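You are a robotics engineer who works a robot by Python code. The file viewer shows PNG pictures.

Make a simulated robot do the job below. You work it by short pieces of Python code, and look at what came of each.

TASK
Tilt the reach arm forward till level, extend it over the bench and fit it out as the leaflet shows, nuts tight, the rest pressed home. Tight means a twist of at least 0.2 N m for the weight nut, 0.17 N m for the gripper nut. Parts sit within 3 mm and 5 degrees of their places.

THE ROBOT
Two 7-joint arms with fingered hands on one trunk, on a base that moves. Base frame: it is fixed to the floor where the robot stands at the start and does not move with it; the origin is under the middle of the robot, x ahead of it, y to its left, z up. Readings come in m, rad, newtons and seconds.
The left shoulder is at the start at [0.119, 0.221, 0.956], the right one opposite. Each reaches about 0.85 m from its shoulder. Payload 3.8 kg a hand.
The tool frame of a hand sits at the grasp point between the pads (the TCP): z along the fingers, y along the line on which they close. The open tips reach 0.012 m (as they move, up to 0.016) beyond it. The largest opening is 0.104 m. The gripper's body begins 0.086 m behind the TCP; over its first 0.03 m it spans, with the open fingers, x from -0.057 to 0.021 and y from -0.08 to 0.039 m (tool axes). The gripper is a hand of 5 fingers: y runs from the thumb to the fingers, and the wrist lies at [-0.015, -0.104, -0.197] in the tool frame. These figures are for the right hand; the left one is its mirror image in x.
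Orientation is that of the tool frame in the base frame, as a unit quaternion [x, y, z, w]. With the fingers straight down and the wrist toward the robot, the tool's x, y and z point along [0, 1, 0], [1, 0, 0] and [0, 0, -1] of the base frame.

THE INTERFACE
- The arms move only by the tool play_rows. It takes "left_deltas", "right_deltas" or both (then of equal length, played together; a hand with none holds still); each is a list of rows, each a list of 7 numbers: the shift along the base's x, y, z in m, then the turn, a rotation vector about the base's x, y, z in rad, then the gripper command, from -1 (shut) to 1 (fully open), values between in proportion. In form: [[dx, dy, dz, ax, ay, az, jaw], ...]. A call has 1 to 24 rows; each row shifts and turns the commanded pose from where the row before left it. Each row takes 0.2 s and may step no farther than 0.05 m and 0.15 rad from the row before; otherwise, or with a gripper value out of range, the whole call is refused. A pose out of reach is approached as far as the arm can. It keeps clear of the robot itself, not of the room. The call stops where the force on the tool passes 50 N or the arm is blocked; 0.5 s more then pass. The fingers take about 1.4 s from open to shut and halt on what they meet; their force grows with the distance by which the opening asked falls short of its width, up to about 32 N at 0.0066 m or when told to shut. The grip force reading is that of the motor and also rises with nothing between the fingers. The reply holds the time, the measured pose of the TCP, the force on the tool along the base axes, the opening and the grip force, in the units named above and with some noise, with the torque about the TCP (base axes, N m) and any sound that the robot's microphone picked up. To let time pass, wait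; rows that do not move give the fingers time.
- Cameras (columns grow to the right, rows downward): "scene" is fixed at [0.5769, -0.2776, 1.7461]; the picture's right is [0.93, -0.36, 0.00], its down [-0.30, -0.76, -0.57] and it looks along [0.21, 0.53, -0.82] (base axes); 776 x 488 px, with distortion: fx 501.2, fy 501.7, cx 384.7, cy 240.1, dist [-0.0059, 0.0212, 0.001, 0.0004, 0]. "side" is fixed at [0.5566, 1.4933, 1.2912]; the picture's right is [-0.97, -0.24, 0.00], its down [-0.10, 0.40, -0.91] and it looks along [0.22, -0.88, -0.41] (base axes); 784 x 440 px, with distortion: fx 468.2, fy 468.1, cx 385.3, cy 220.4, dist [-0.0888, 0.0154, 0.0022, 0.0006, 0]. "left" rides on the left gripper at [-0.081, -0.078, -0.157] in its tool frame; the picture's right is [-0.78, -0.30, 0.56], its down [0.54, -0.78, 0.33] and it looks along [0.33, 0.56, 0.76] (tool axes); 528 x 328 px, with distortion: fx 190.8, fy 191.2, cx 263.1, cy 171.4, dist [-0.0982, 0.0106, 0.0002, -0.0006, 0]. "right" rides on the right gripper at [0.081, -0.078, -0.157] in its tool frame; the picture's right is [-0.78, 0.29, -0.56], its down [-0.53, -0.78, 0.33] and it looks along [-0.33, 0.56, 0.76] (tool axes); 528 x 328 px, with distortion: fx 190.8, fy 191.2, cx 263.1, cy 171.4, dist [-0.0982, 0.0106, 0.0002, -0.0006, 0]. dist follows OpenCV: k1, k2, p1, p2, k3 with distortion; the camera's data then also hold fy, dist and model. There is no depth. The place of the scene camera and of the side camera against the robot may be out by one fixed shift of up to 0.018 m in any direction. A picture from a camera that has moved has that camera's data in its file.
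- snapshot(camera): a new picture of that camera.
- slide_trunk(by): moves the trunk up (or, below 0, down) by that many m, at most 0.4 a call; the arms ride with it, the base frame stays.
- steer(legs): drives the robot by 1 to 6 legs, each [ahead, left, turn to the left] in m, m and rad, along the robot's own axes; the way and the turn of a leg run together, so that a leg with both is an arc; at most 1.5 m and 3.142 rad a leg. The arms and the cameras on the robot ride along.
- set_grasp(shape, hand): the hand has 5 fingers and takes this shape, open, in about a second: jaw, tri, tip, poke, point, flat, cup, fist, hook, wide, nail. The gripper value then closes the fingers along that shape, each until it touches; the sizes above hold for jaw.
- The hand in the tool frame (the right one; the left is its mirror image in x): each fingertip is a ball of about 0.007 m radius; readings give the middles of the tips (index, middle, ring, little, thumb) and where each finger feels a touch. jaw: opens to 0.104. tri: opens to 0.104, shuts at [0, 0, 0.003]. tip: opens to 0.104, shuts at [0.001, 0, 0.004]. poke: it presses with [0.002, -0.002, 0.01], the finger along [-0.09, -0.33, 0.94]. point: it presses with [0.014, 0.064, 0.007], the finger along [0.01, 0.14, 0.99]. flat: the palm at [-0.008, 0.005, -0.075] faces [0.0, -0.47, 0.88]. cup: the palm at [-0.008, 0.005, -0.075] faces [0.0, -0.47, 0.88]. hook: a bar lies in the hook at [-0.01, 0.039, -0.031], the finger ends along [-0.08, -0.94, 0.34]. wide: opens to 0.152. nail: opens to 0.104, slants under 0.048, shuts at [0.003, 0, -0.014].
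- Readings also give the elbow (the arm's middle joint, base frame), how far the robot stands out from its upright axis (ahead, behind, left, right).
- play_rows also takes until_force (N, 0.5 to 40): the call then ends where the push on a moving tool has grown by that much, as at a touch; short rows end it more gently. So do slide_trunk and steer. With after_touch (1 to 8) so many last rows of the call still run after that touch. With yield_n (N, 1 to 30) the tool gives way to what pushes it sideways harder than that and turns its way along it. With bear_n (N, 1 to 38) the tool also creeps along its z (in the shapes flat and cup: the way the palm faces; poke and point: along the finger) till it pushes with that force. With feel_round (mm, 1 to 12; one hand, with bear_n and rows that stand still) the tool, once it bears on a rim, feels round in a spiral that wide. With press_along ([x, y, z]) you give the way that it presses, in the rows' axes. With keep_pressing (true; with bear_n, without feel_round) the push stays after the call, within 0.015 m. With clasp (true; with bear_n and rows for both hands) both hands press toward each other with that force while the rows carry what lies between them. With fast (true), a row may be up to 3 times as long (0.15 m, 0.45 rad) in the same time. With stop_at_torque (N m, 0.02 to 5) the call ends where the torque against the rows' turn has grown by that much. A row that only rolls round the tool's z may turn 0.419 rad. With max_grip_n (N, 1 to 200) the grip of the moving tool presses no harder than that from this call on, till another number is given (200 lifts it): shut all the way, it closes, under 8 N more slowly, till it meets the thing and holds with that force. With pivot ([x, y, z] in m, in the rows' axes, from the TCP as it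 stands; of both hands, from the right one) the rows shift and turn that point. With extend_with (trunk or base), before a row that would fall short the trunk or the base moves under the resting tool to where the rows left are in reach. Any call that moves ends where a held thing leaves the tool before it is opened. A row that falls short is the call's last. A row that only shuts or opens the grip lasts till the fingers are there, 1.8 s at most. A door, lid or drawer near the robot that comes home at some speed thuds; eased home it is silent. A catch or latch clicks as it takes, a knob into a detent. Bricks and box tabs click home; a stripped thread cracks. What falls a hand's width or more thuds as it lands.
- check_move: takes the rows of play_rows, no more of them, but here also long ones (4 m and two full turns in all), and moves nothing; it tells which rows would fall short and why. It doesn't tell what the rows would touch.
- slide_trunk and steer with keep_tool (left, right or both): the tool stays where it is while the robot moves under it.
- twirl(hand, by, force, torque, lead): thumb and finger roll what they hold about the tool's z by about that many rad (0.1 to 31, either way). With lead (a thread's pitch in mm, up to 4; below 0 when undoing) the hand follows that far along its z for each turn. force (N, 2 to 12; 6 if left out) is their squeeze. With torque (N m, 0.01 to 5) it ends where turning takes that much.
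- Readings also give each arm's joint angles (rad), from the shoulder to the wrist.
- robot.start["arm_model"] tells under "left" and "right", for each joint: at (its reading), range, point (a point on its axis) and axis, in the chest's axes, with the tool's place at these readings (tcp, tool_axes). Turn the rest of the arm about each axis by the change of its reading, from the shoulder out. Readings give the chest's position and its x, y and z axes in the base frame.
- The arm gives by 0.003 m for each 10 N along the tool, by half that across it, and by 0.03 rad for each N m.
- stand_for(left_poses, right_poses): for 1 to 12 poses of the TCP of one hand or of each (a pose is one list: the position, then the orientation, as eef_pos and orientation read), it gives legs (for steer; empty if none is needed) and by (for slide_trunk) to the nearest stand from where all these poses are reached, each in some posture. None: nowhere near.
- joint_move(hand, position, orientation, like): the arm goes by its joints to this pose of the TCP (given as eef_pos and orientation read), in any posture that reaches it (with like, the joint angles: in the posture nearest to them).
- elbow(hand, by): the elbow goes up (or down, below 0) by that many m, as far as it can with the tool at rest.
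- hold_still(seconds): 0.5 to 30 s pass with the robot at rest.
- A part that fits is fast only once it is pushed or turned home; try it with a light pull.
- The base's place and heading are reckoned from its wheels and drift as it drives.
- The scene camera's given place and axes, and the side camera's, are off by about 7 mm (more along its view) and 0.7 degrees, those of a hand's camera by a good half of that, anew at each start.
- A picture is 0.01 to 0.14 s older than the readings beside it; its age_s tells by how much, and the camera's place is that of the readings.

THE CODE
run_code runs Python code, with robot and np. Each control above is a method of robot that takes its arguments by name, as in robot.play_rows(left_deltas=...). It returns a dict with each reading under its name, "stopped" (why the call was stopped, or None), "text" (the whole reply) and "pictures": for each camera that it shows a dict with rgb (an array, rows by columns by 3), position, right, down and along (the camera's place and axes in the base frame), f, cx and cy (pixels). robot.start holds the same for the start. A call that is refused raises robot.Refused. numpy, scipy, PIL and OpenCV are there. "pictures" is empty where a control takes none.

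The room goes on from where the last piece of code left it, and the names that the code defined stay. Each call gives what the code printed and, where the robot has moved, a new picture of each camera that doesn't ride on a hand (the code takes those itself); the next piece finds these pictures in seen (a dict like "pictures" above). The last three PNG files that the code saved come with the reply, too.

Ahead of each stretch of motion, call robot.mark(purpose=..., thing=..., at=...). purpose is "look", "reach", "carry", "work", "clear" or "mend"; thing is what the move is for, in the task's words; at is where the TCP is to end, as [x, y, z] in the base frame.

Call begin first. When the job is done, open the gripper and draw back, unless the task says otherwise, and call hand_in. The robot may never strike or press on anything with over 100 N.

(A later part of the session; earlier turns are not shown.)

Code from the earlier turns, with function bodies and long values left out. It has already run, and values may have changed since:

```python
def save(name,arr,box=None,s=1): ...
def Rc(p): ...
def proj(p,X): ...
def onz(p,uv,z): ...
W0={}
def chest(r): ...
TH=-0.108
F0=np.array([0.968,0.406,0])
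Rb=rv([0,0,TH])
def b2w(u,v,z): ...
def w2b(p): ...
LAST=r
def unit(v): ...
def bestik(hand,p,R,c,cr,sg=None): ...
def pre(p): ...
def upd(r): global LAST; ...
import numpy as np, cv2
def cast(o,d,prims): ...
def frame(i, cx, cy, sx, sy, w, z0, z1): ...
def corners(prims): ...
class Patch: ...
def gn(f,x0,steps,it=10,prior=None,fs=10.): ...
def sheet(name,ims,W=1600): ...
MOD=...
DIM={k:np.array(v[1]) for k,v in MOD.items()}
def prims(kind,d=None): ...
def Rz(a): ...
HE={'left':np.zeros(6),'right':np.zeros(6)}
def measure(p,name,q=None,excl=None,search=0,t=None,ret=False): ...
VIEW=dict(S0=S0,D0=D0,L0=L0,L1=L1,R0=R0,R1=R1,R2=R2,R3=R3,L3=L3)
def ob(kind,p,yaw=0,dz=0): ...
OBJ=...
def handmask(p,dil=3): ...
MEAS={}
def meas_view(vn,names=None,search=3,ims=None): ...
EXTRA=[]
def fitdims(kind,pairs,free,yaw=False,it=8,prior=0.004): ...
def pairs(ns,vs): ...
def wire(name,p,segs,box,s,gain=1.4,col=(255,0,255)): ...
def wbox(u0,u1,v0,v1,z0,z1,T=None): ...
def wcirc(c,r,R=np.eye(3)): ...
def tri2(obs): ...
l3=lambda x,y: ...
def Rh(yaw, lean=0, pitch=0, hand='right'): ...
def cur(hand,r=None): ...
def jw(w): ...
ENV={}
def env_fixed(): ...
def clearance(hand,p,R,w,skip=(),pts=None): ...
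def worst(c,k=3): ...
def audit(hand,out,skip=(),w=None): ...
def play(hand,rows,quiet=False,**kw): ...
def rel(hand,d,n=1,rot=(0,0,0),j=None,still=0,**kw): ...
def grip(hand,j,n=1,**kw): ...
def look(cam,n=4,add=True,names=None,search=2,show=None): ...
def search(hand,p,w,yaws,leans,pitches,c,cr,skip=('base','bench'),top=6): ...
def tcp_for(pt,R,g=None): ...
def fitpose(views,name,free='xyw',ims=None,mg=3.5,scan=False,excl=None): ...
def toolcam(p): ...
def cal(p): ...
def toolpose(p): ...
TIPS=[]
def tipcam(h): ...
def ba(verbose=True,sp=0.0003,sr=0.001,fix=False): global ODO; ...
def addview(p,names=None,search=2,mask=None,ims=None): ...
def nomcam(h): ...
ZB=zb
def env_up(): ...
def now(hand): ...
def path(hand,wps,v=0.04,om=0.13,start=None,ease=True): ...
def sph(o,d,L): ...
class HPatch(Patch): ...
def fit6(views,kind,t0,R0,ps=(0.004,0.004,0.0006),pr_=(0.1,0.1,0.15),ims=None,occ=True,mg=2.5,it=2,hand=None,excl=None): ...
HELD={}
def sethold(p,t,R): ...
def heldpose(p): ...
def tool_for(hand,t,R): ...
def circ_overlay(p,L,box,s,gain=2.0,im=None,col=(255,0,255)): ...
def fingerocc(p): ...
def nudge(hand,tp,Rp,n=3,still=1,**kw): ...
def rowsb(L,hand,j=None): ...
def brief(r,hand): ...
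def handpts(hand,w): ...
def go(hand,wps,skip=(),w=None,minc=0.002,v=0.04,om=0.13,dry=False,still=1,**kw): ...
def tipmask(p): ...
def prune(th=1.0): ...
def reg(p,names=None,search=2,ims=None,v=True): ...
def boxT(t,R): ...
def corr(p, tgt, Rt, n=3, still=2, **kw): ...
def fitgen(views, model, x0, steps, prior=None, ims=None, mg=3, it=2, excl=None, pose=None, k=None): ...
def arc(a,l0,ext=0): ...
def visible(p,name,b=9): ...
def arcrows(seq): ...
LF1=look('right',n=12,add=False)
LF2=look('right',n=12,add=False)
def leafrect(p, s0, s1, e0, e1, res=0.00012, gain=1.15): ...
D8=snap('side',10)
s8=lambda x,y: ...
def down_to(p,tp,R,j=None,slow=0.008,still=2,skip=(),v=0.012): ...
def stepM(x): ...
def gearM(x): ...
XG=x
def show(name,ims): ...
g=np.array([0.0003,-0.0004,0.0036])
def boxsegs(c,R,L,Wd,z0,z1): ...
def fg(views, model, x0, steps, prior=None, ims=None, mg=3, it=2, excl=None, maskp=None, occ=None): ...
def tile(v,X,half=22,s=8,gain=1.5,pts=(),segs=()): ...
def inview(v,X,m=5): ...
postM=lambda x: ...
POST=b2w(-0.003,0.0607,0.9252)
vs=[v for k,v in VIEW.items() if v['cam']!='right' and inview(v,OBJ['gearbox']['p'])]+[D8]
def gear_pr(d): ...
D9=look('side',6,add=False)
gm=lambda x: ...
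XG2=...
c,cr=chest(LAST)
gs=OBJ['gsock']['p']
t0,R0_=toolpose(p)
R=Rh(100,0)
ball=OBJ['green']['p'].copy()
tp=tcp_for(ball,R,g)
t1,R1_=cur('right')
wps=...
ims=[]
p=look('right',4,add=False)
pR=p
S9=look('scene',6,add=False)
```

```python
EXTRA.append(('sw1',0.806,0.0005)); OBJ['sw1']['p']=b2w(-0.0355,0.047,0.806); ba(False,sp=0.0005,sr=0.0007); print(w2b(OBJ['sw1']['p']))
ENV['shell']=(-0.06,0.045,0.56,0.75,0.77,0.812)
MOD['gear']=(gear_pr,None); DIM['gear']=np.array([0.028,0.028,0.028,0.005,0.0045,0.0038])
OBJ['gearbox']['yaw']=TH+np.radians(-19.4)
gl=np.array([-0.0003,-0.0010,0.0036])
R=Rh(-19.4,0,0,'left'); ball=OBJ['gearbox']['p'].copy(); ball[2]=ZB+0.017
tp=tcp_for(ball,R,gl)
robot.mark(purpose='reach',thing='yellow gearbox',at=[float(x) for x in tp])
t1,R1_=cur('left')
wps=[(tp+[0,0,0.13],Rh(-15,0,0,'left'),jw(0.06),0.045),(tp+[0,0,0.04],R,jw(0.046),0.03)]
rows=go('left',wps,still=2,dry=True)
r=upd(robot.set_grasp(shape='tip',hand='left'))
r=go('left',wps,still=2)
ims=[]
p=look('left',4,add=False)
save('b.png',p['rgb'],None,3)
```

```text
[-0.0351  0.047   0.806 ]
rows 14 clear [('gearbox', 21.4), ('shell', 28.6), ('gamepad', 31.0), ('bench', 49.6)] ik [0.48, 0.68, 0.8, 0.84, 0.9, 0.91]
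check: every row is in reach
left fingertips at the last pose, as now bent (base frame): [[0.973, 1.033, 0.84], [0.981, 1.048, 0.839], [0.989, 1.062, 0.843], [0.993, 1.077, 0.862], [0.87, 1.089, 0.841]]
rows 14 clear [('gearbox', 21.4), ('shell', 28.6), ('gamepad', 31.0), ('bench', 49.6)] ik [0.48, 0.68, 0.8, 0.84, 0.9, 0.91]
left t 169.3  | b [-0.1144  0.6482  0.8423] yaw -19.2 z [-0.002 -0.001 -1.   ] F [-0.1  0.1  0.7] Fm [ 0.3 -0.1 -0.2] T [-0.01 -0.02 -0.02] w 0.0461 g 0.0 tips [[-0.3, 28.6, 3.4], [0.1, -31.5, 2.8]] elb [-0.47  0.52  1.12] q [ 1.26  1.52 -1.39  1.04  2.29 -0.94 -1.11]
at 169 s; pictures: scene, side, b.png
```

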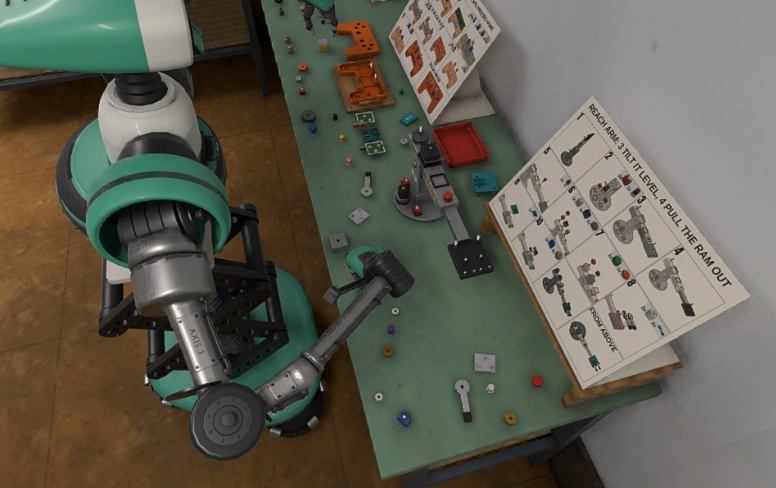

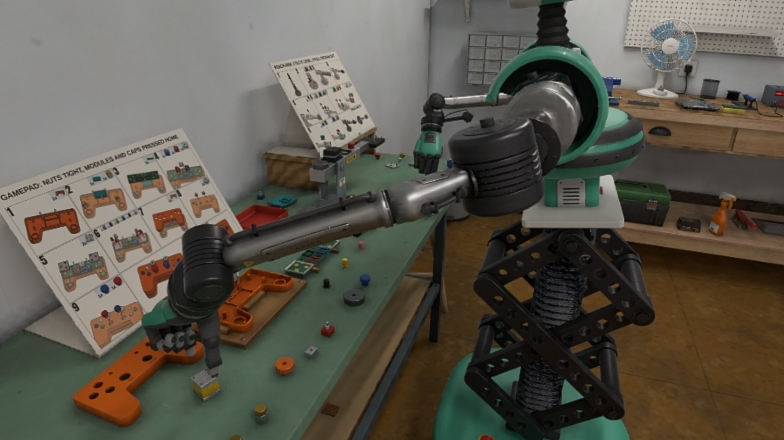

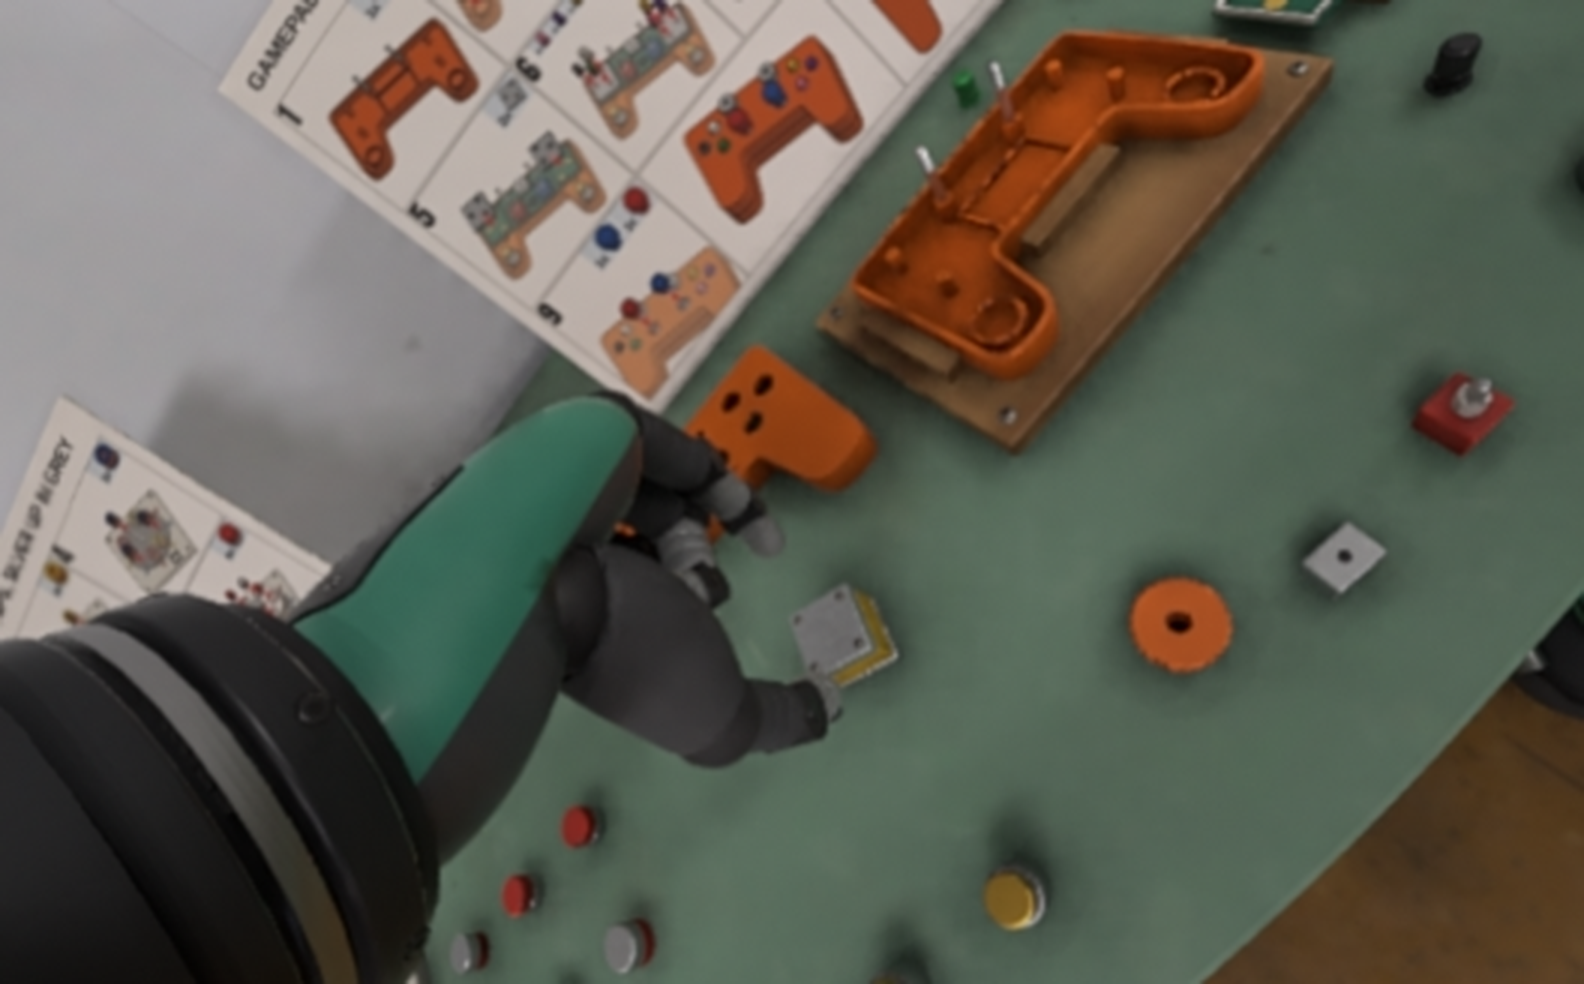

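```python
ims=[]
reg(p,['gearbox','orange'],ims=ims); pL=p
def tipover(p,half=30,s=10):
    h=p['cam']; t,R=toolpose(p); ft=p['read'][h+'_fingertips']; q=cal(p); segs=[]
    for f_ in (ft[0],ft[4]):
        c=t+R@np.array(f_); d=unit(c-q['position']); e1=unit(np.cross(d,[0,0,1.])); e2=np.cross(d,e1)
        P=[c+0.007*(e1*np.cos(a)+e2*np.sin(a)) for a in np.linspace(0,2*np.pi,25)]; segs+=list(zip(P[:-1],P[1:]))
    return tile(p,t,half,s,1.7,segs=segs)
sheet('a.png',ims)
sheet('b.png',[tipover(p,38),tipover(pR,38)])
print(w2b(OBJ['gearbox']['p']),w2b(OBJ['orange']['p']),HE['left'])
```

```text
L72 dp [-0.2 -0.3 -0.1 -0.1  0.1 -0. ] [('gearbox', 0.03), ('orange', 0.02)] dropped []
[-0.1146  0.6487  0.81  ] [-0.1956  0.5667  0.7945] [ 0.0023 -0.0002 -0.     -0.0073  0.0062 -0.0069  0.0004 -0.0006 -0.0051]
at 169 s; pictures: a.png, b.png
```

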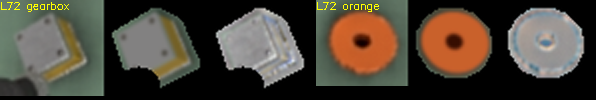

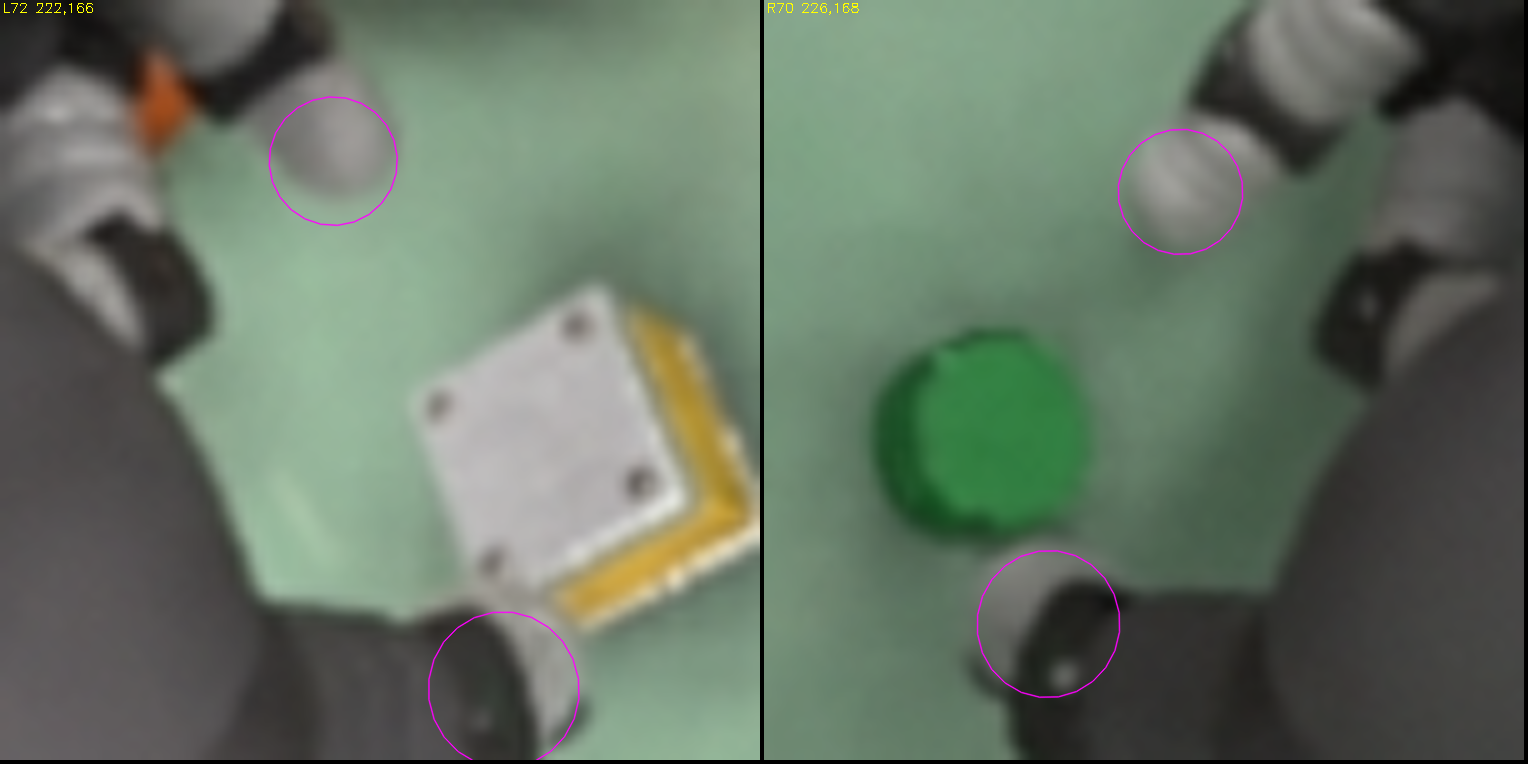

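```python
ft=p['read']['left_fingertips']
q=tipcam('left'); a0=proj(q,np.array(ft[0])); a4=proj(q,np.array(ft[4])); print(a0,a4)
TIPS+=[('left',np.array(ft[0]),a0+[0.2,-1.6],0.5),('left',np.array(ft[4]),a4+[-0.4,-2.0],0.5)]
ba(True,sp=0.0005,sr=0.0007)
q=tipcam('left'); print(proj(q,np.array(ft[0]))-a0,proj(q,np.array(ft[4]))-a4)
ims=[]
D9=look('side',6,add=False)
XG2=fg([p],lambda x:(gear_pr(np.r_[x[4],x[5],x[6],DIM['gear'][3:5],x[7]]),Rz(TH+x[3]),b2w(*x[:3])),np.r_[w2b(OBJ['gearbox']['p']),-0.339,0.028,0.028,0.028,0.0038],[.0003]*3+[.02]+[.0003]*4,ims=ims,prior=[.003,.003,.0002,.2,.003,.003,.003,.002],occ=True)
print(np.degrees(XG2[3]))
print(w2b(OBJ['gearbox']['p']),OBJ['gearbox']['sd'],w2b(OBJ['orange']['p']))
sheet('a.png',ims+[tipover(p,38)])
```

```text
[254.832  181.6062] [271.8722 234.4145]
HE L [ 2.4  1.3 -0.7 -7.1  5.7 -7.9  0.9 -0.8 -4.2] [0.4 0.4 0.9] R [-1.5 -2.6 -7.2 -4.5 -5.5 -3.1 -1.  -2.3 -6.6] [0.2 0.2 0.3] extra [-0.7  0.5  0.4 -0.4 -0.  -0.9  1.6 -0.1  1.9 -0.4  0.8  0.6  0.9]
R70 5 med 0.1 dp [-0.3  0.  -1.  -0.4  0.4  0.2] []
L72 2 med 0.04 dp [ 0.2 -0.7 -0.  -0.3 -0.1 -0. ] []
[ 0.0092 -1.2173] [-0.0947 -1.5708]
x [-0.1152  0.6492  0.8099 -0.3312  0.0272  0.0275  0.0285  0.0038] sd [0.08 0.06 0.15 3.98 0.11 0.09 0.18 0.09] rms 3.8
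-18.97674313551391
[-0.1151  0.6493  0.8098] [0.0005 0.0005 0.0006] [-0.1961  0.5672  0.7942]
at 169 s; pictures: a.png
```

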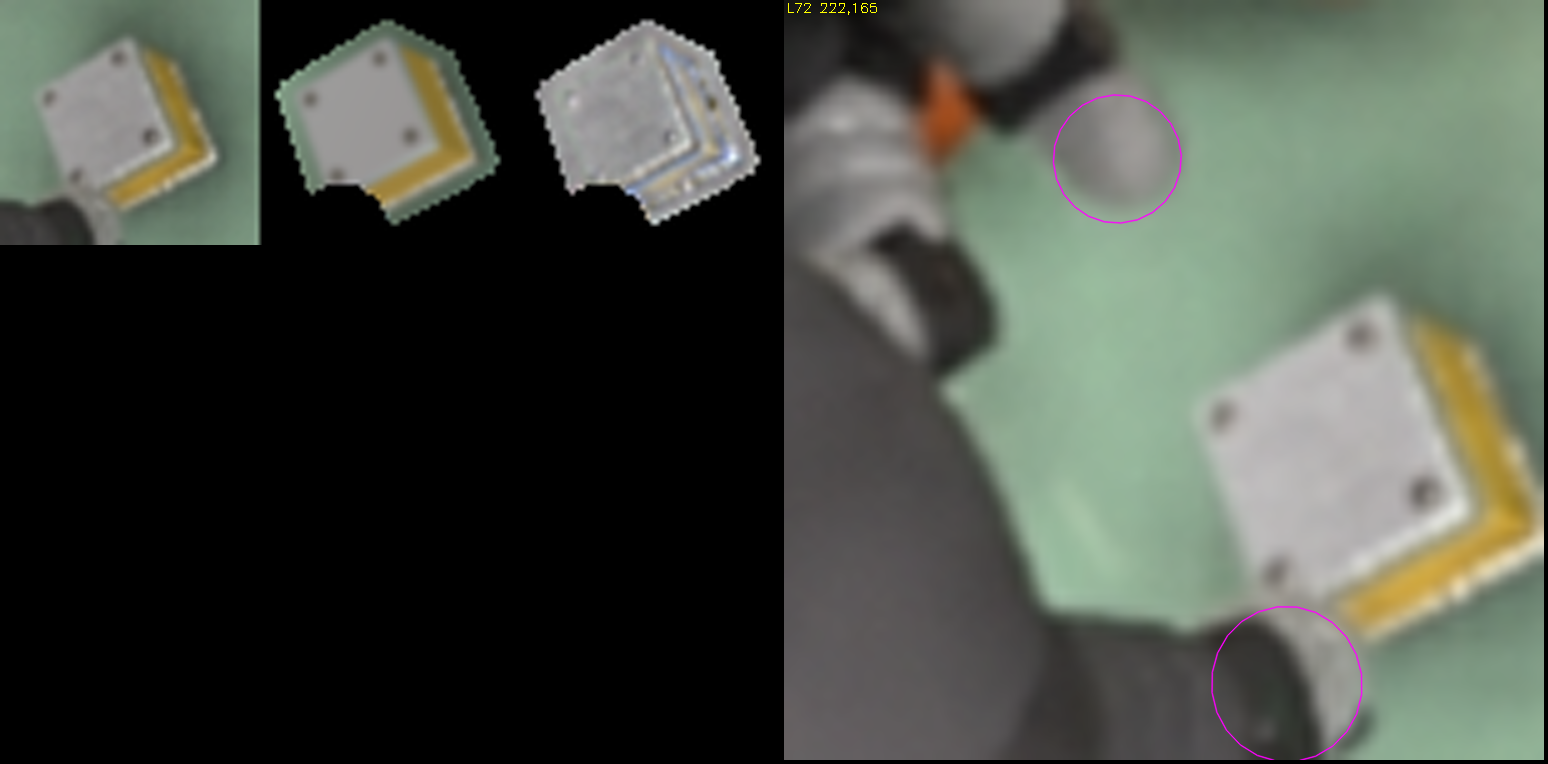

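```python
DIM['gear']=np.array([0.0274,0.0274,0.029,0.005,0.0045,0.0038]); OBJ['gearbox']['yaw']=TH+np.radians(-19.1)
R=Rh(-19.1,0,0,'left'); ball=OBJ['gearbox']['p']-[0,0,0.011]
tp=tcp_for(ball,R,gl)
r=down_to(p,tp,R,skip=('gearbox',))
ims=[]
p=look('left',4,add=False); reg(p,['gearbox','orange'],ims=ims)
print('err',np.round(Rb.T@(toolpose(p)[0]-tp)*1e3,1),w2b(OBJ['gearbox']['p']))
sheet('a.png',ims+[tipover(p,38)])
```

```text
rows 6 clear [('bench', 11.0), ('shell', 11.7), ('gamepad', 22.1), ('orange', 85.0)] ik [0.91, 0.92, 0.92]
left t 171.0  | b [-0.1133  0.65    0.8011] yaw -19.2 z [-0.002 -0.001 -1.   ] F [-0.6 -0.1  1.2] Fm [-0.2  0.1  0.3] T [-0.01 -0.02  0.  ] w 0.0459 g 0.0 tips [[0.0, 30.0, 4.2], [0.1, -31.5, 2.8]] elb [-0.46  0.51  1.11] q [ 1.18  1.46 -1.41  0.96  2.39 -0.89 -1.21]
L74 dp [ 0.5 -0.7  0.2 -0.2 -0.2 -0.2] [('gearbox', 0.11), ('orange', 0.02)] dropped []
err [ 0.5  0.4 -1.2] [-0.1153  0.65    0.8095]
at 171 s; pictures: scene, side, a.png
```

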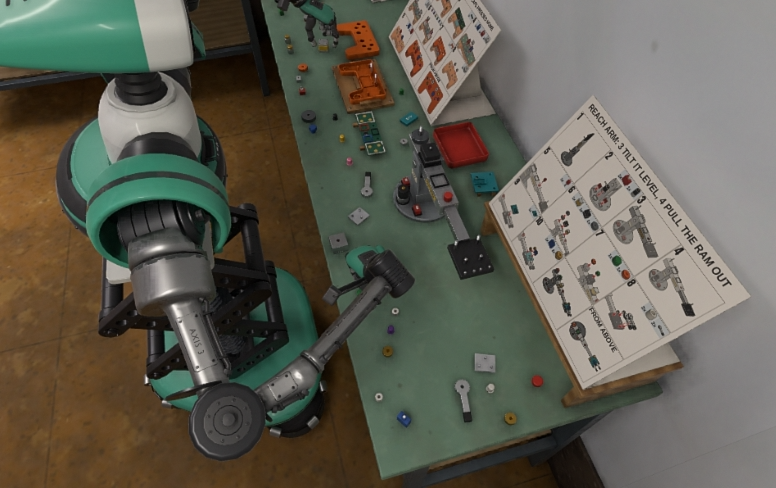

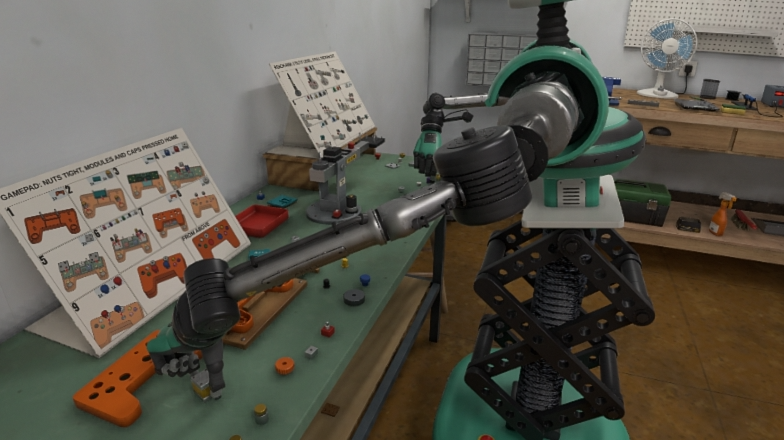

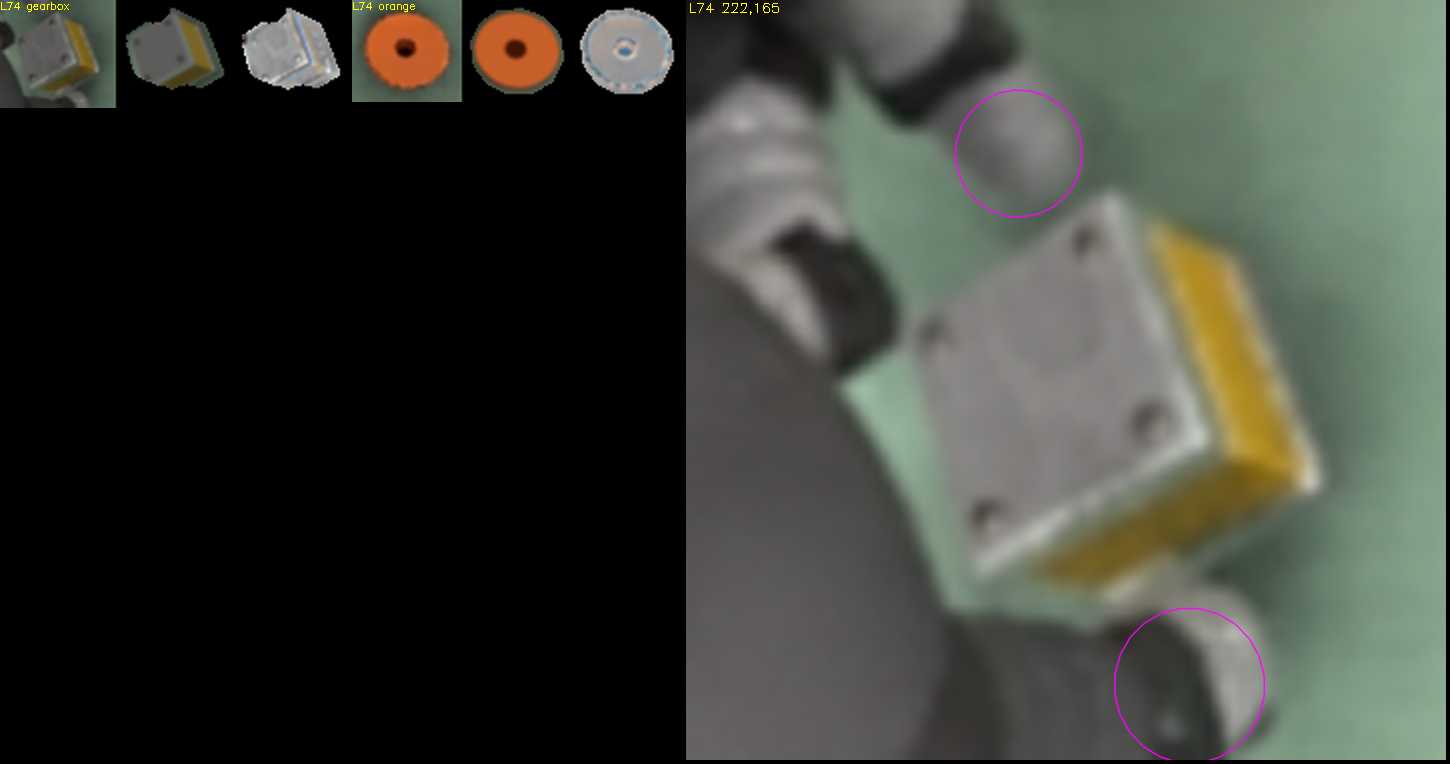

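```python
r=play('left',[[0,0,0,0,0,0,-1.]]*2,max_grip_n=18)
OBJ['gearbox']['gone']=True
ims=[]
p=look('left',4,add=False); reg(p,['orange'])
t,R=fit6([p],'gear',OBJ['gearbox']['p'],Rz(OBJ['gearbox']['yaw']),ps=(0.002,0.002,0.00005),pr_=(0.01,0.01,0.1),ims=ims)
sethold(p,t,R); t0,R0_=toolpose(p)
sheet('a.png',ims+[tipover(p,38)])
```

```text
left t 173.1  | b [-0.1133  0.6501  0.8011] yaw -19.2 z [-0.002 -0.001 -1.   ] F [-0.   0.4  1.2] Fm [-0.1  0.1  0. ] T [ 0.01  0.01 -0.03] w 0.0224 g 18.2 tips [[0.2, 16.1, 4.1], [0.0, -19.8, 2.9]] elb [-0.46  0.51  1.11] q [ 1.18  1.46 -1.41  0.96  2.39 -0.89 -1.21]
   > left_touch: [[0.0, 0.0118, 0.0042], -, -, -, [-0.0003, -0.0144, 0.0018]]
L75 dp [ 0.4 -0.5  0.1 -0.2 -0.1  0. ] [('orange', 0.04)] dropped []
gear at [-0.1141  0.65    0.8094] yaw -19.6 tilt(u,v) [ 0.3 -0.5] rms 5.6 sd [0.12 0.1  0.07] [0.4 0.5 0.4]
in tool [-0.0002 -0.0002 -0.0084]
at 173 s; pictures: scene, side, a.png
```

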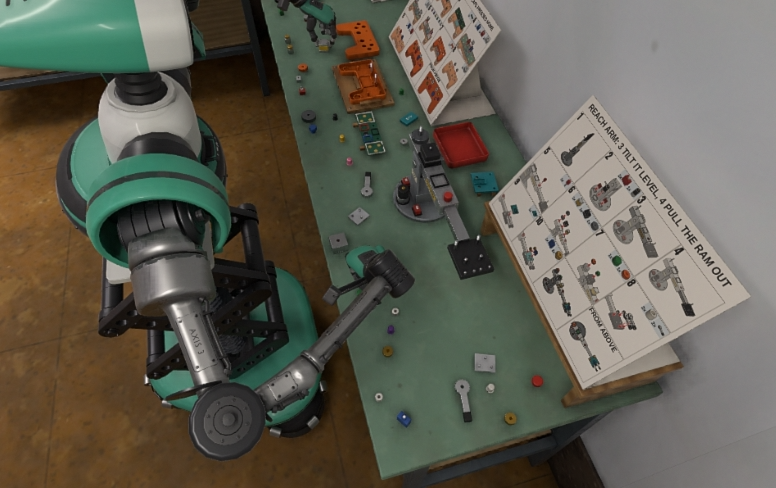

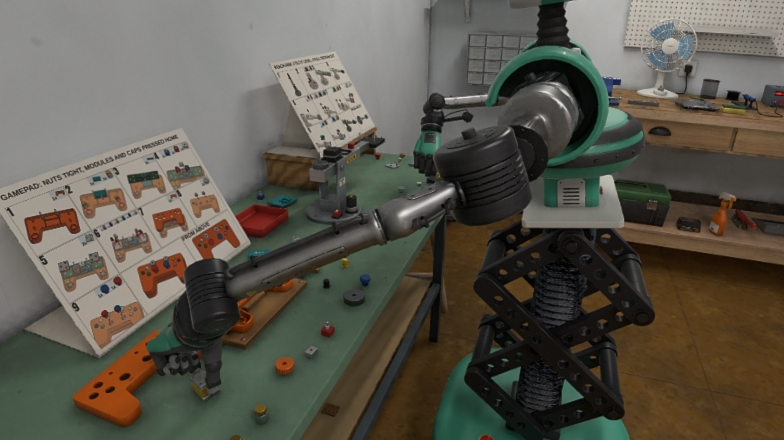

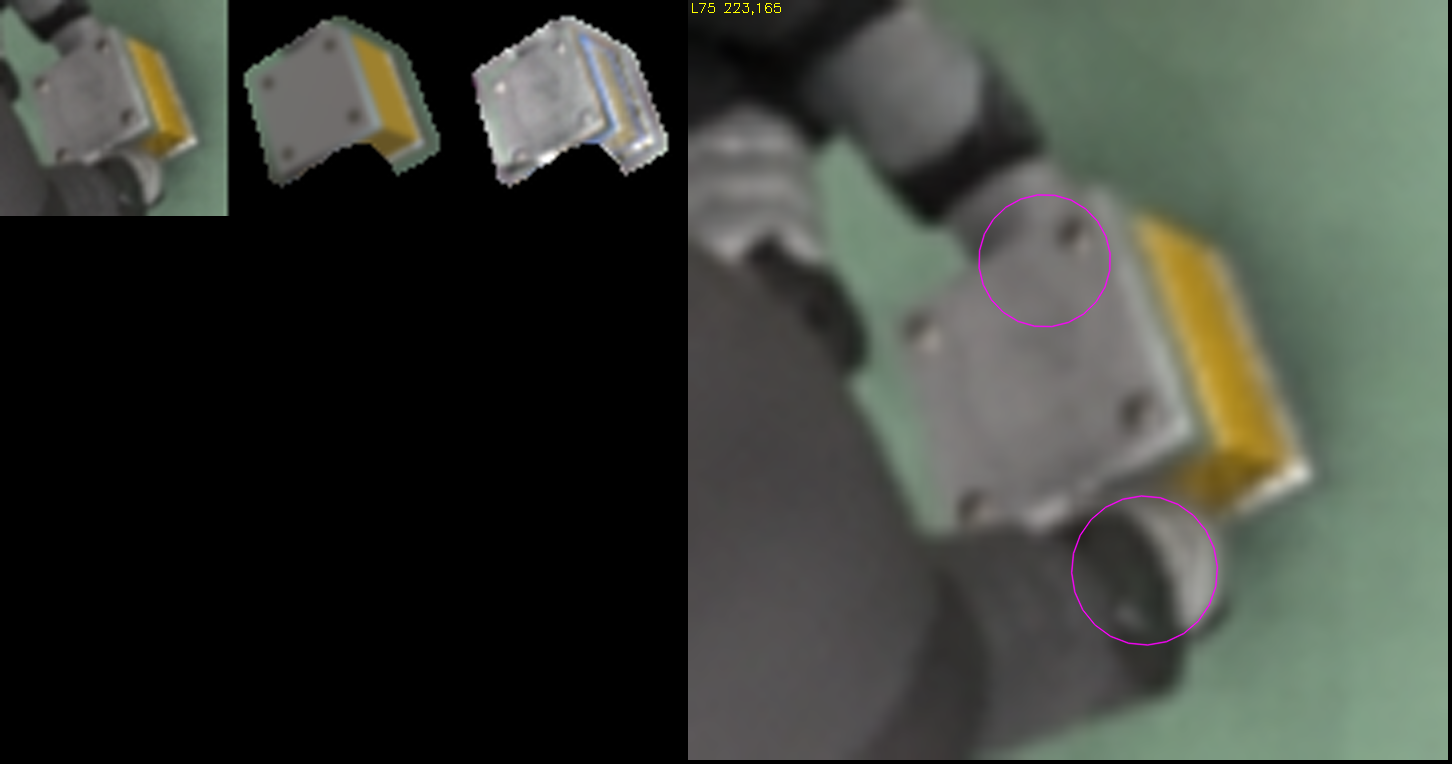

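```python
HELDC={}
def sethold(p,t,R):
    q=cal(p); C=Rc(q); HELDC[p['cam']]=(C.T@(t-q['position']),C.T@R)
    tt,RR=toolpose(p); HELD[p['cam']]=(RR.T@(t-tt),RR.T@R); print('in tool',HELD[p['cam']][0])
def heldpose(p):
    q=cal(p); C=Rc(q); a,B=HELDC[p['cam']]; t,R=q['position']+C@a,C@B
    tt,RR=toolpose(p); HELD[p['cam']]=(RR.T@(t-tt),RR.T@R); return t,R
sethold(p,t,R)
Rt=Rz(TH); tgt=OBJ['gsock']['p'].copy(); tgt[2]=0.9253+0.029
tp,Rp=tool_for('left',tgt+[0,0,0.016],Rt)
robot.mark(purpose='carry',thing='yellow gearbox',at=[float(x) for x in tool_for('left',tgt,Rt)[0]])
t1,R1_=cur('left')
wps=[(t1+[0,0,0.03],R1_,None,0.015),(b2w(-0.13,0.56,0.92),R1_,None,0.045),(b2w(-0.10,0.15,1.01),Rh(-12,0,0,'left'),None,0.048),(b2w(-0.03,-0.04,1.01),Rp,None,0.045),(tp+[0,0,0.02],Rp,None,0.025),(tp,Rp,None,0.01)]
r=go('left',wps,skip=(),w=0.028,still=2)
ims=[]
p=look('left',4,add=False)
save('b.png',p['rgb'],None,3)
```

```text
in tool [-0.0002 -0.0002 -0.0084]
rows 24 clear [('bench', 14.7), ('shell', 18.5), ('rims', 21.4), ('gamepad', 25.0)] ik [0.92, 0.92, 0.71, 0.37, 0.24, 0.39, 0.69, 0.59, 0.59]
left t 178.9  | b [-0.0032 -0.071   0.963 ] yaw -0.1 z [ 0.007 -0.007 -1.   ] F [ 0.3  0.5 -0.1] Fm [-0.3  0.2 -1. ] T [ 0.03 -0.02 -0.01] w 0.0223 g 18.0 tips [[0.2, 16.1, 4.1], [0.0, -19.8, 2.9]] elb [-0.22  0.25  1.1 ] q [ 1.57  0.16 -1.32  1.52  0.77 -1.58  1.24]
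   > left_touch: [[0.0, 0.0116, 0.0029], -, -, -, [0.0003, -0.015, 0.0023]]
at 179 s; pictures: scene, side, b.png
```

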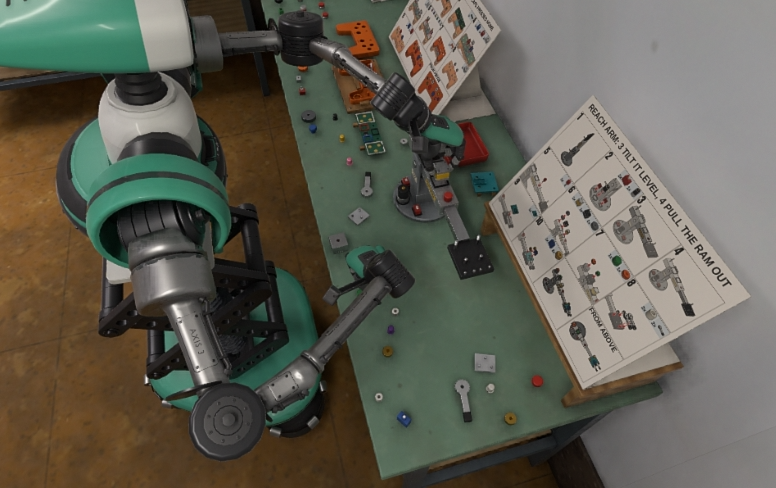

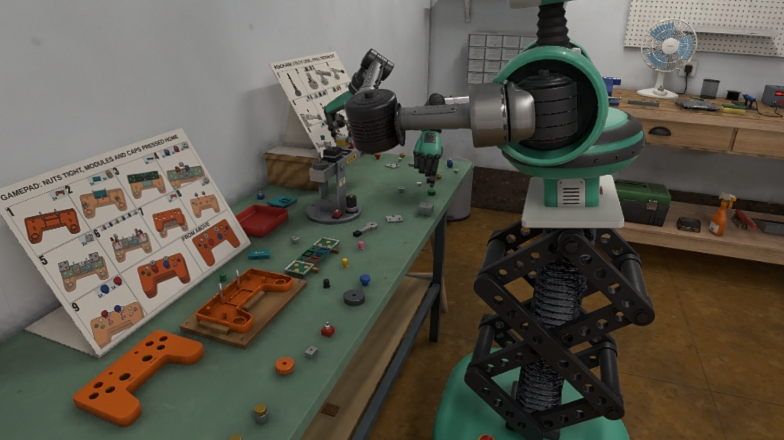

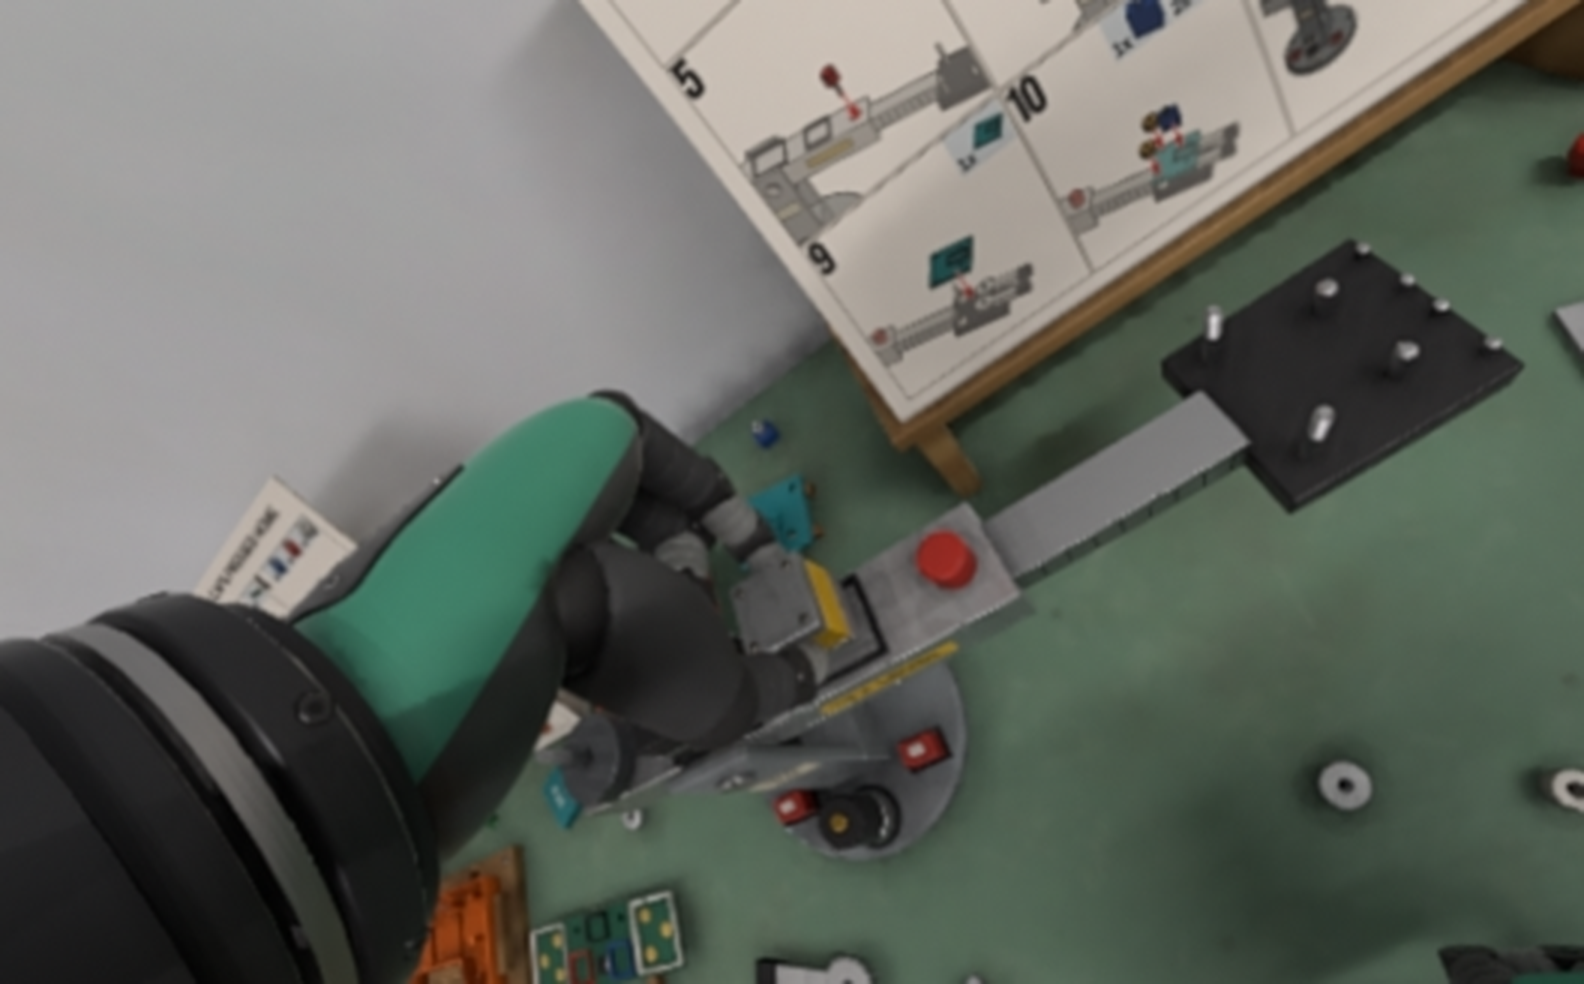

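```python
ims=[]
print(OBJ['pin2'],prims(OBJ['pin2']['kind']))
reg(p,['pin2','greynut','sw2','sw1','greynut2','spacer1'],search=3,ims=ims); LH1=p
t,R=heldpose(p); print(w2b(t),w2b(tgt),HE['left'])
go_=OBJ['gsock']
segs=boxsegs(t,R,0.0274,0.0274,0,-0.029)+boxsegs(go_['p'],Rz(go_['yaw']),0.0301+0.001,0.0303+0.001,0,0)
sheet('a.png',ims+[tile(p,t-[0,0,0.025],36,11,1.6,segs=segs),tile(p,t-[0,0,0.025],36,11,1.6)])
```

```text
{'kind': 'pinhead', 'p': array([0.951 , 0.2857, 0.9412]), 'yaw': -0.108, 'noshadow': True} [('cyl', 0, 0, 0, 0.0088, -0.0157, 0)]
L76 dp [ 0.2 -0.5  0.  -0.2 -0.2 -0.3] [('greynut', 0.02), ('sw2', 0.26), ('sw1', 0.15)] dropped [('L76', 'pin2')]
[-0.0031 -0.0712  0.9708] [-0.0036 -0.0711  0.9543] [ 0.0024  0.0008 -0.0007 -0.0077  0.0059 -0.0078  0.0007 -0.0005 -0.0044]
at 179 s; pictures: a.png
```

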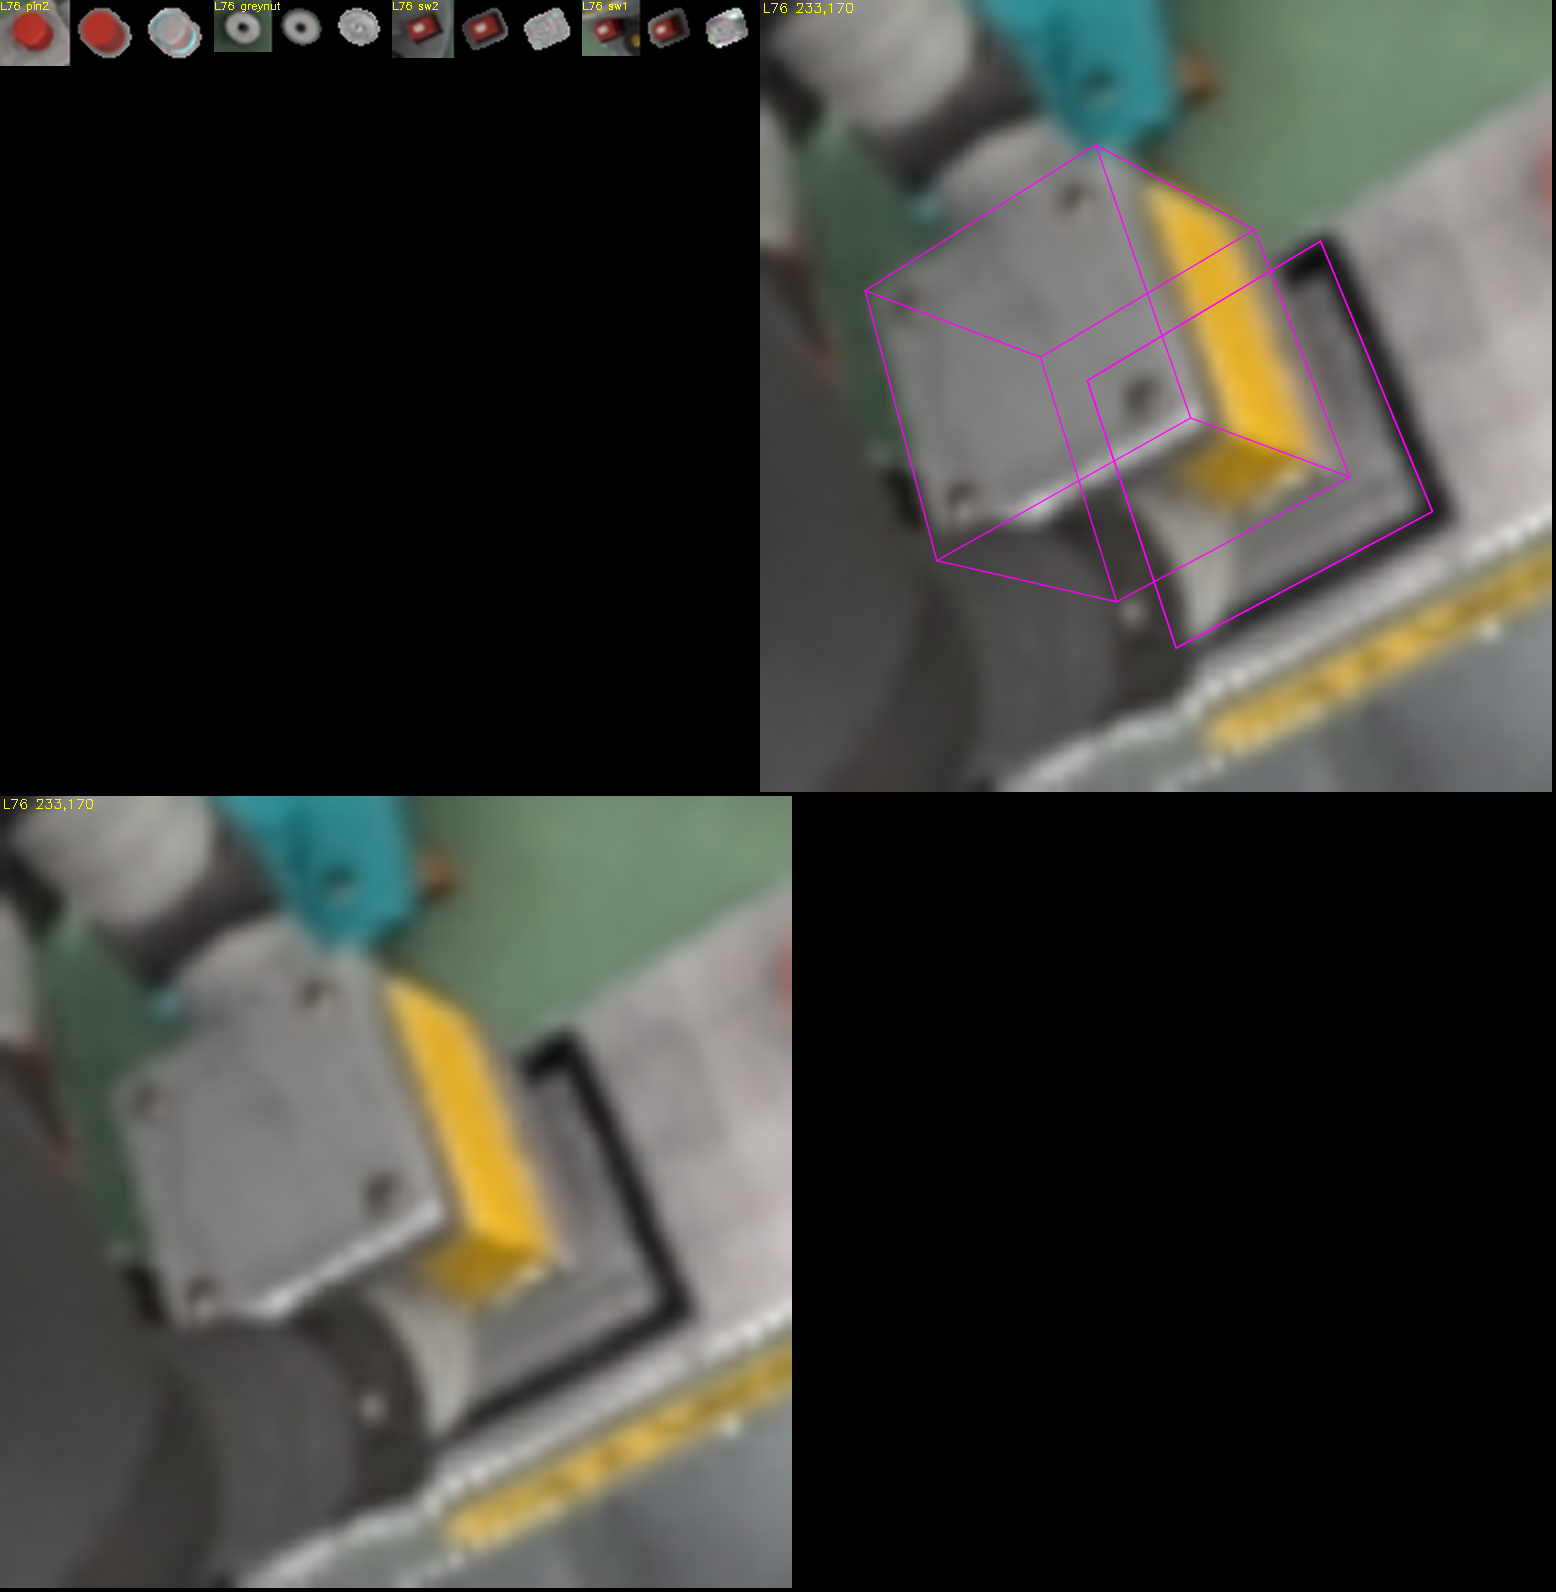

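```python
S10=look('scene',6,add=False)
ims=[]
XPn=fg([p,S10,S9,VIEW['R56']] if inview(VIEW['R56'],OBJ['pin2']['p']) else [p,S10,S9],lambda x:([('cyl',0,x[0],x[1],x[3],x[4],x[2])],Rb,F0),[-0.0035,-0.1215,0.941,0.0088,0.9255],[.0003]*5,ims=ims,prior=[.003,.003,.005,.002,.002])
tb=w2b(t); 
def gsM(x):
    return frame(0,x[0],x[1],x[2],x[2],x[3],0.9253,0.9297)+[(a[0],a[1]+4,a[2]+tb[0],a[3]+tb[1])+((a[4],a[5],a[6]+tb[2],a[7]+tb[2]) if a[0]=='box' else (a[4],a[5]+tb[2],a[6]+tb[2])+a[7:]) for a in prims('gear')],Rb,F0
gb=w2b(OBJ['gsock']['p'])
x1=fg([p],gsM,[gb[0],gb[1],0.030,0.0015],[.0003]*4,ims=ims,prior=[.003,.003,.002,.001],occ=True,maskp=lambda x:frame(0,x[0],x[1],x[2],x[2],x[3],0.9253,0.9297),mg=2)
x2=fg([S9,VIEW['R56'],VIEW['R57'],VIEW['R64'],VIEW['R49'],VIEW['L8']],lambda x:(frame(0,x[0],x[1],x[2],x[2],x[3],0.9253,0.9297),Rb,F0),[gb[0],gb[1],0.030,0.0015],[.0003]*4,ims=ims,prior=[.003,.003,.002,.001],mg=1.5)
ims.append(tile(S10,t-[0,0,0.02],22,12,1.5,segs=segs))
sheet('a.png',ims)
```

```text
x [-0.003  -0.1218  0.937   0.0087  0.9251] sd [0.09 0.08 0.21 0.06 0.23] rms 4.1
x [-0.004  -0.0712  0.0294  0.0014] sd [0.1  0.12 0.26 0.17] rms 5.6
x [-0.0039 -0.071   0.0292  0.0017] sd [0.03 0.03 0.07 0.07] rms 6.9
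at 179 s; pictures: a.png
```

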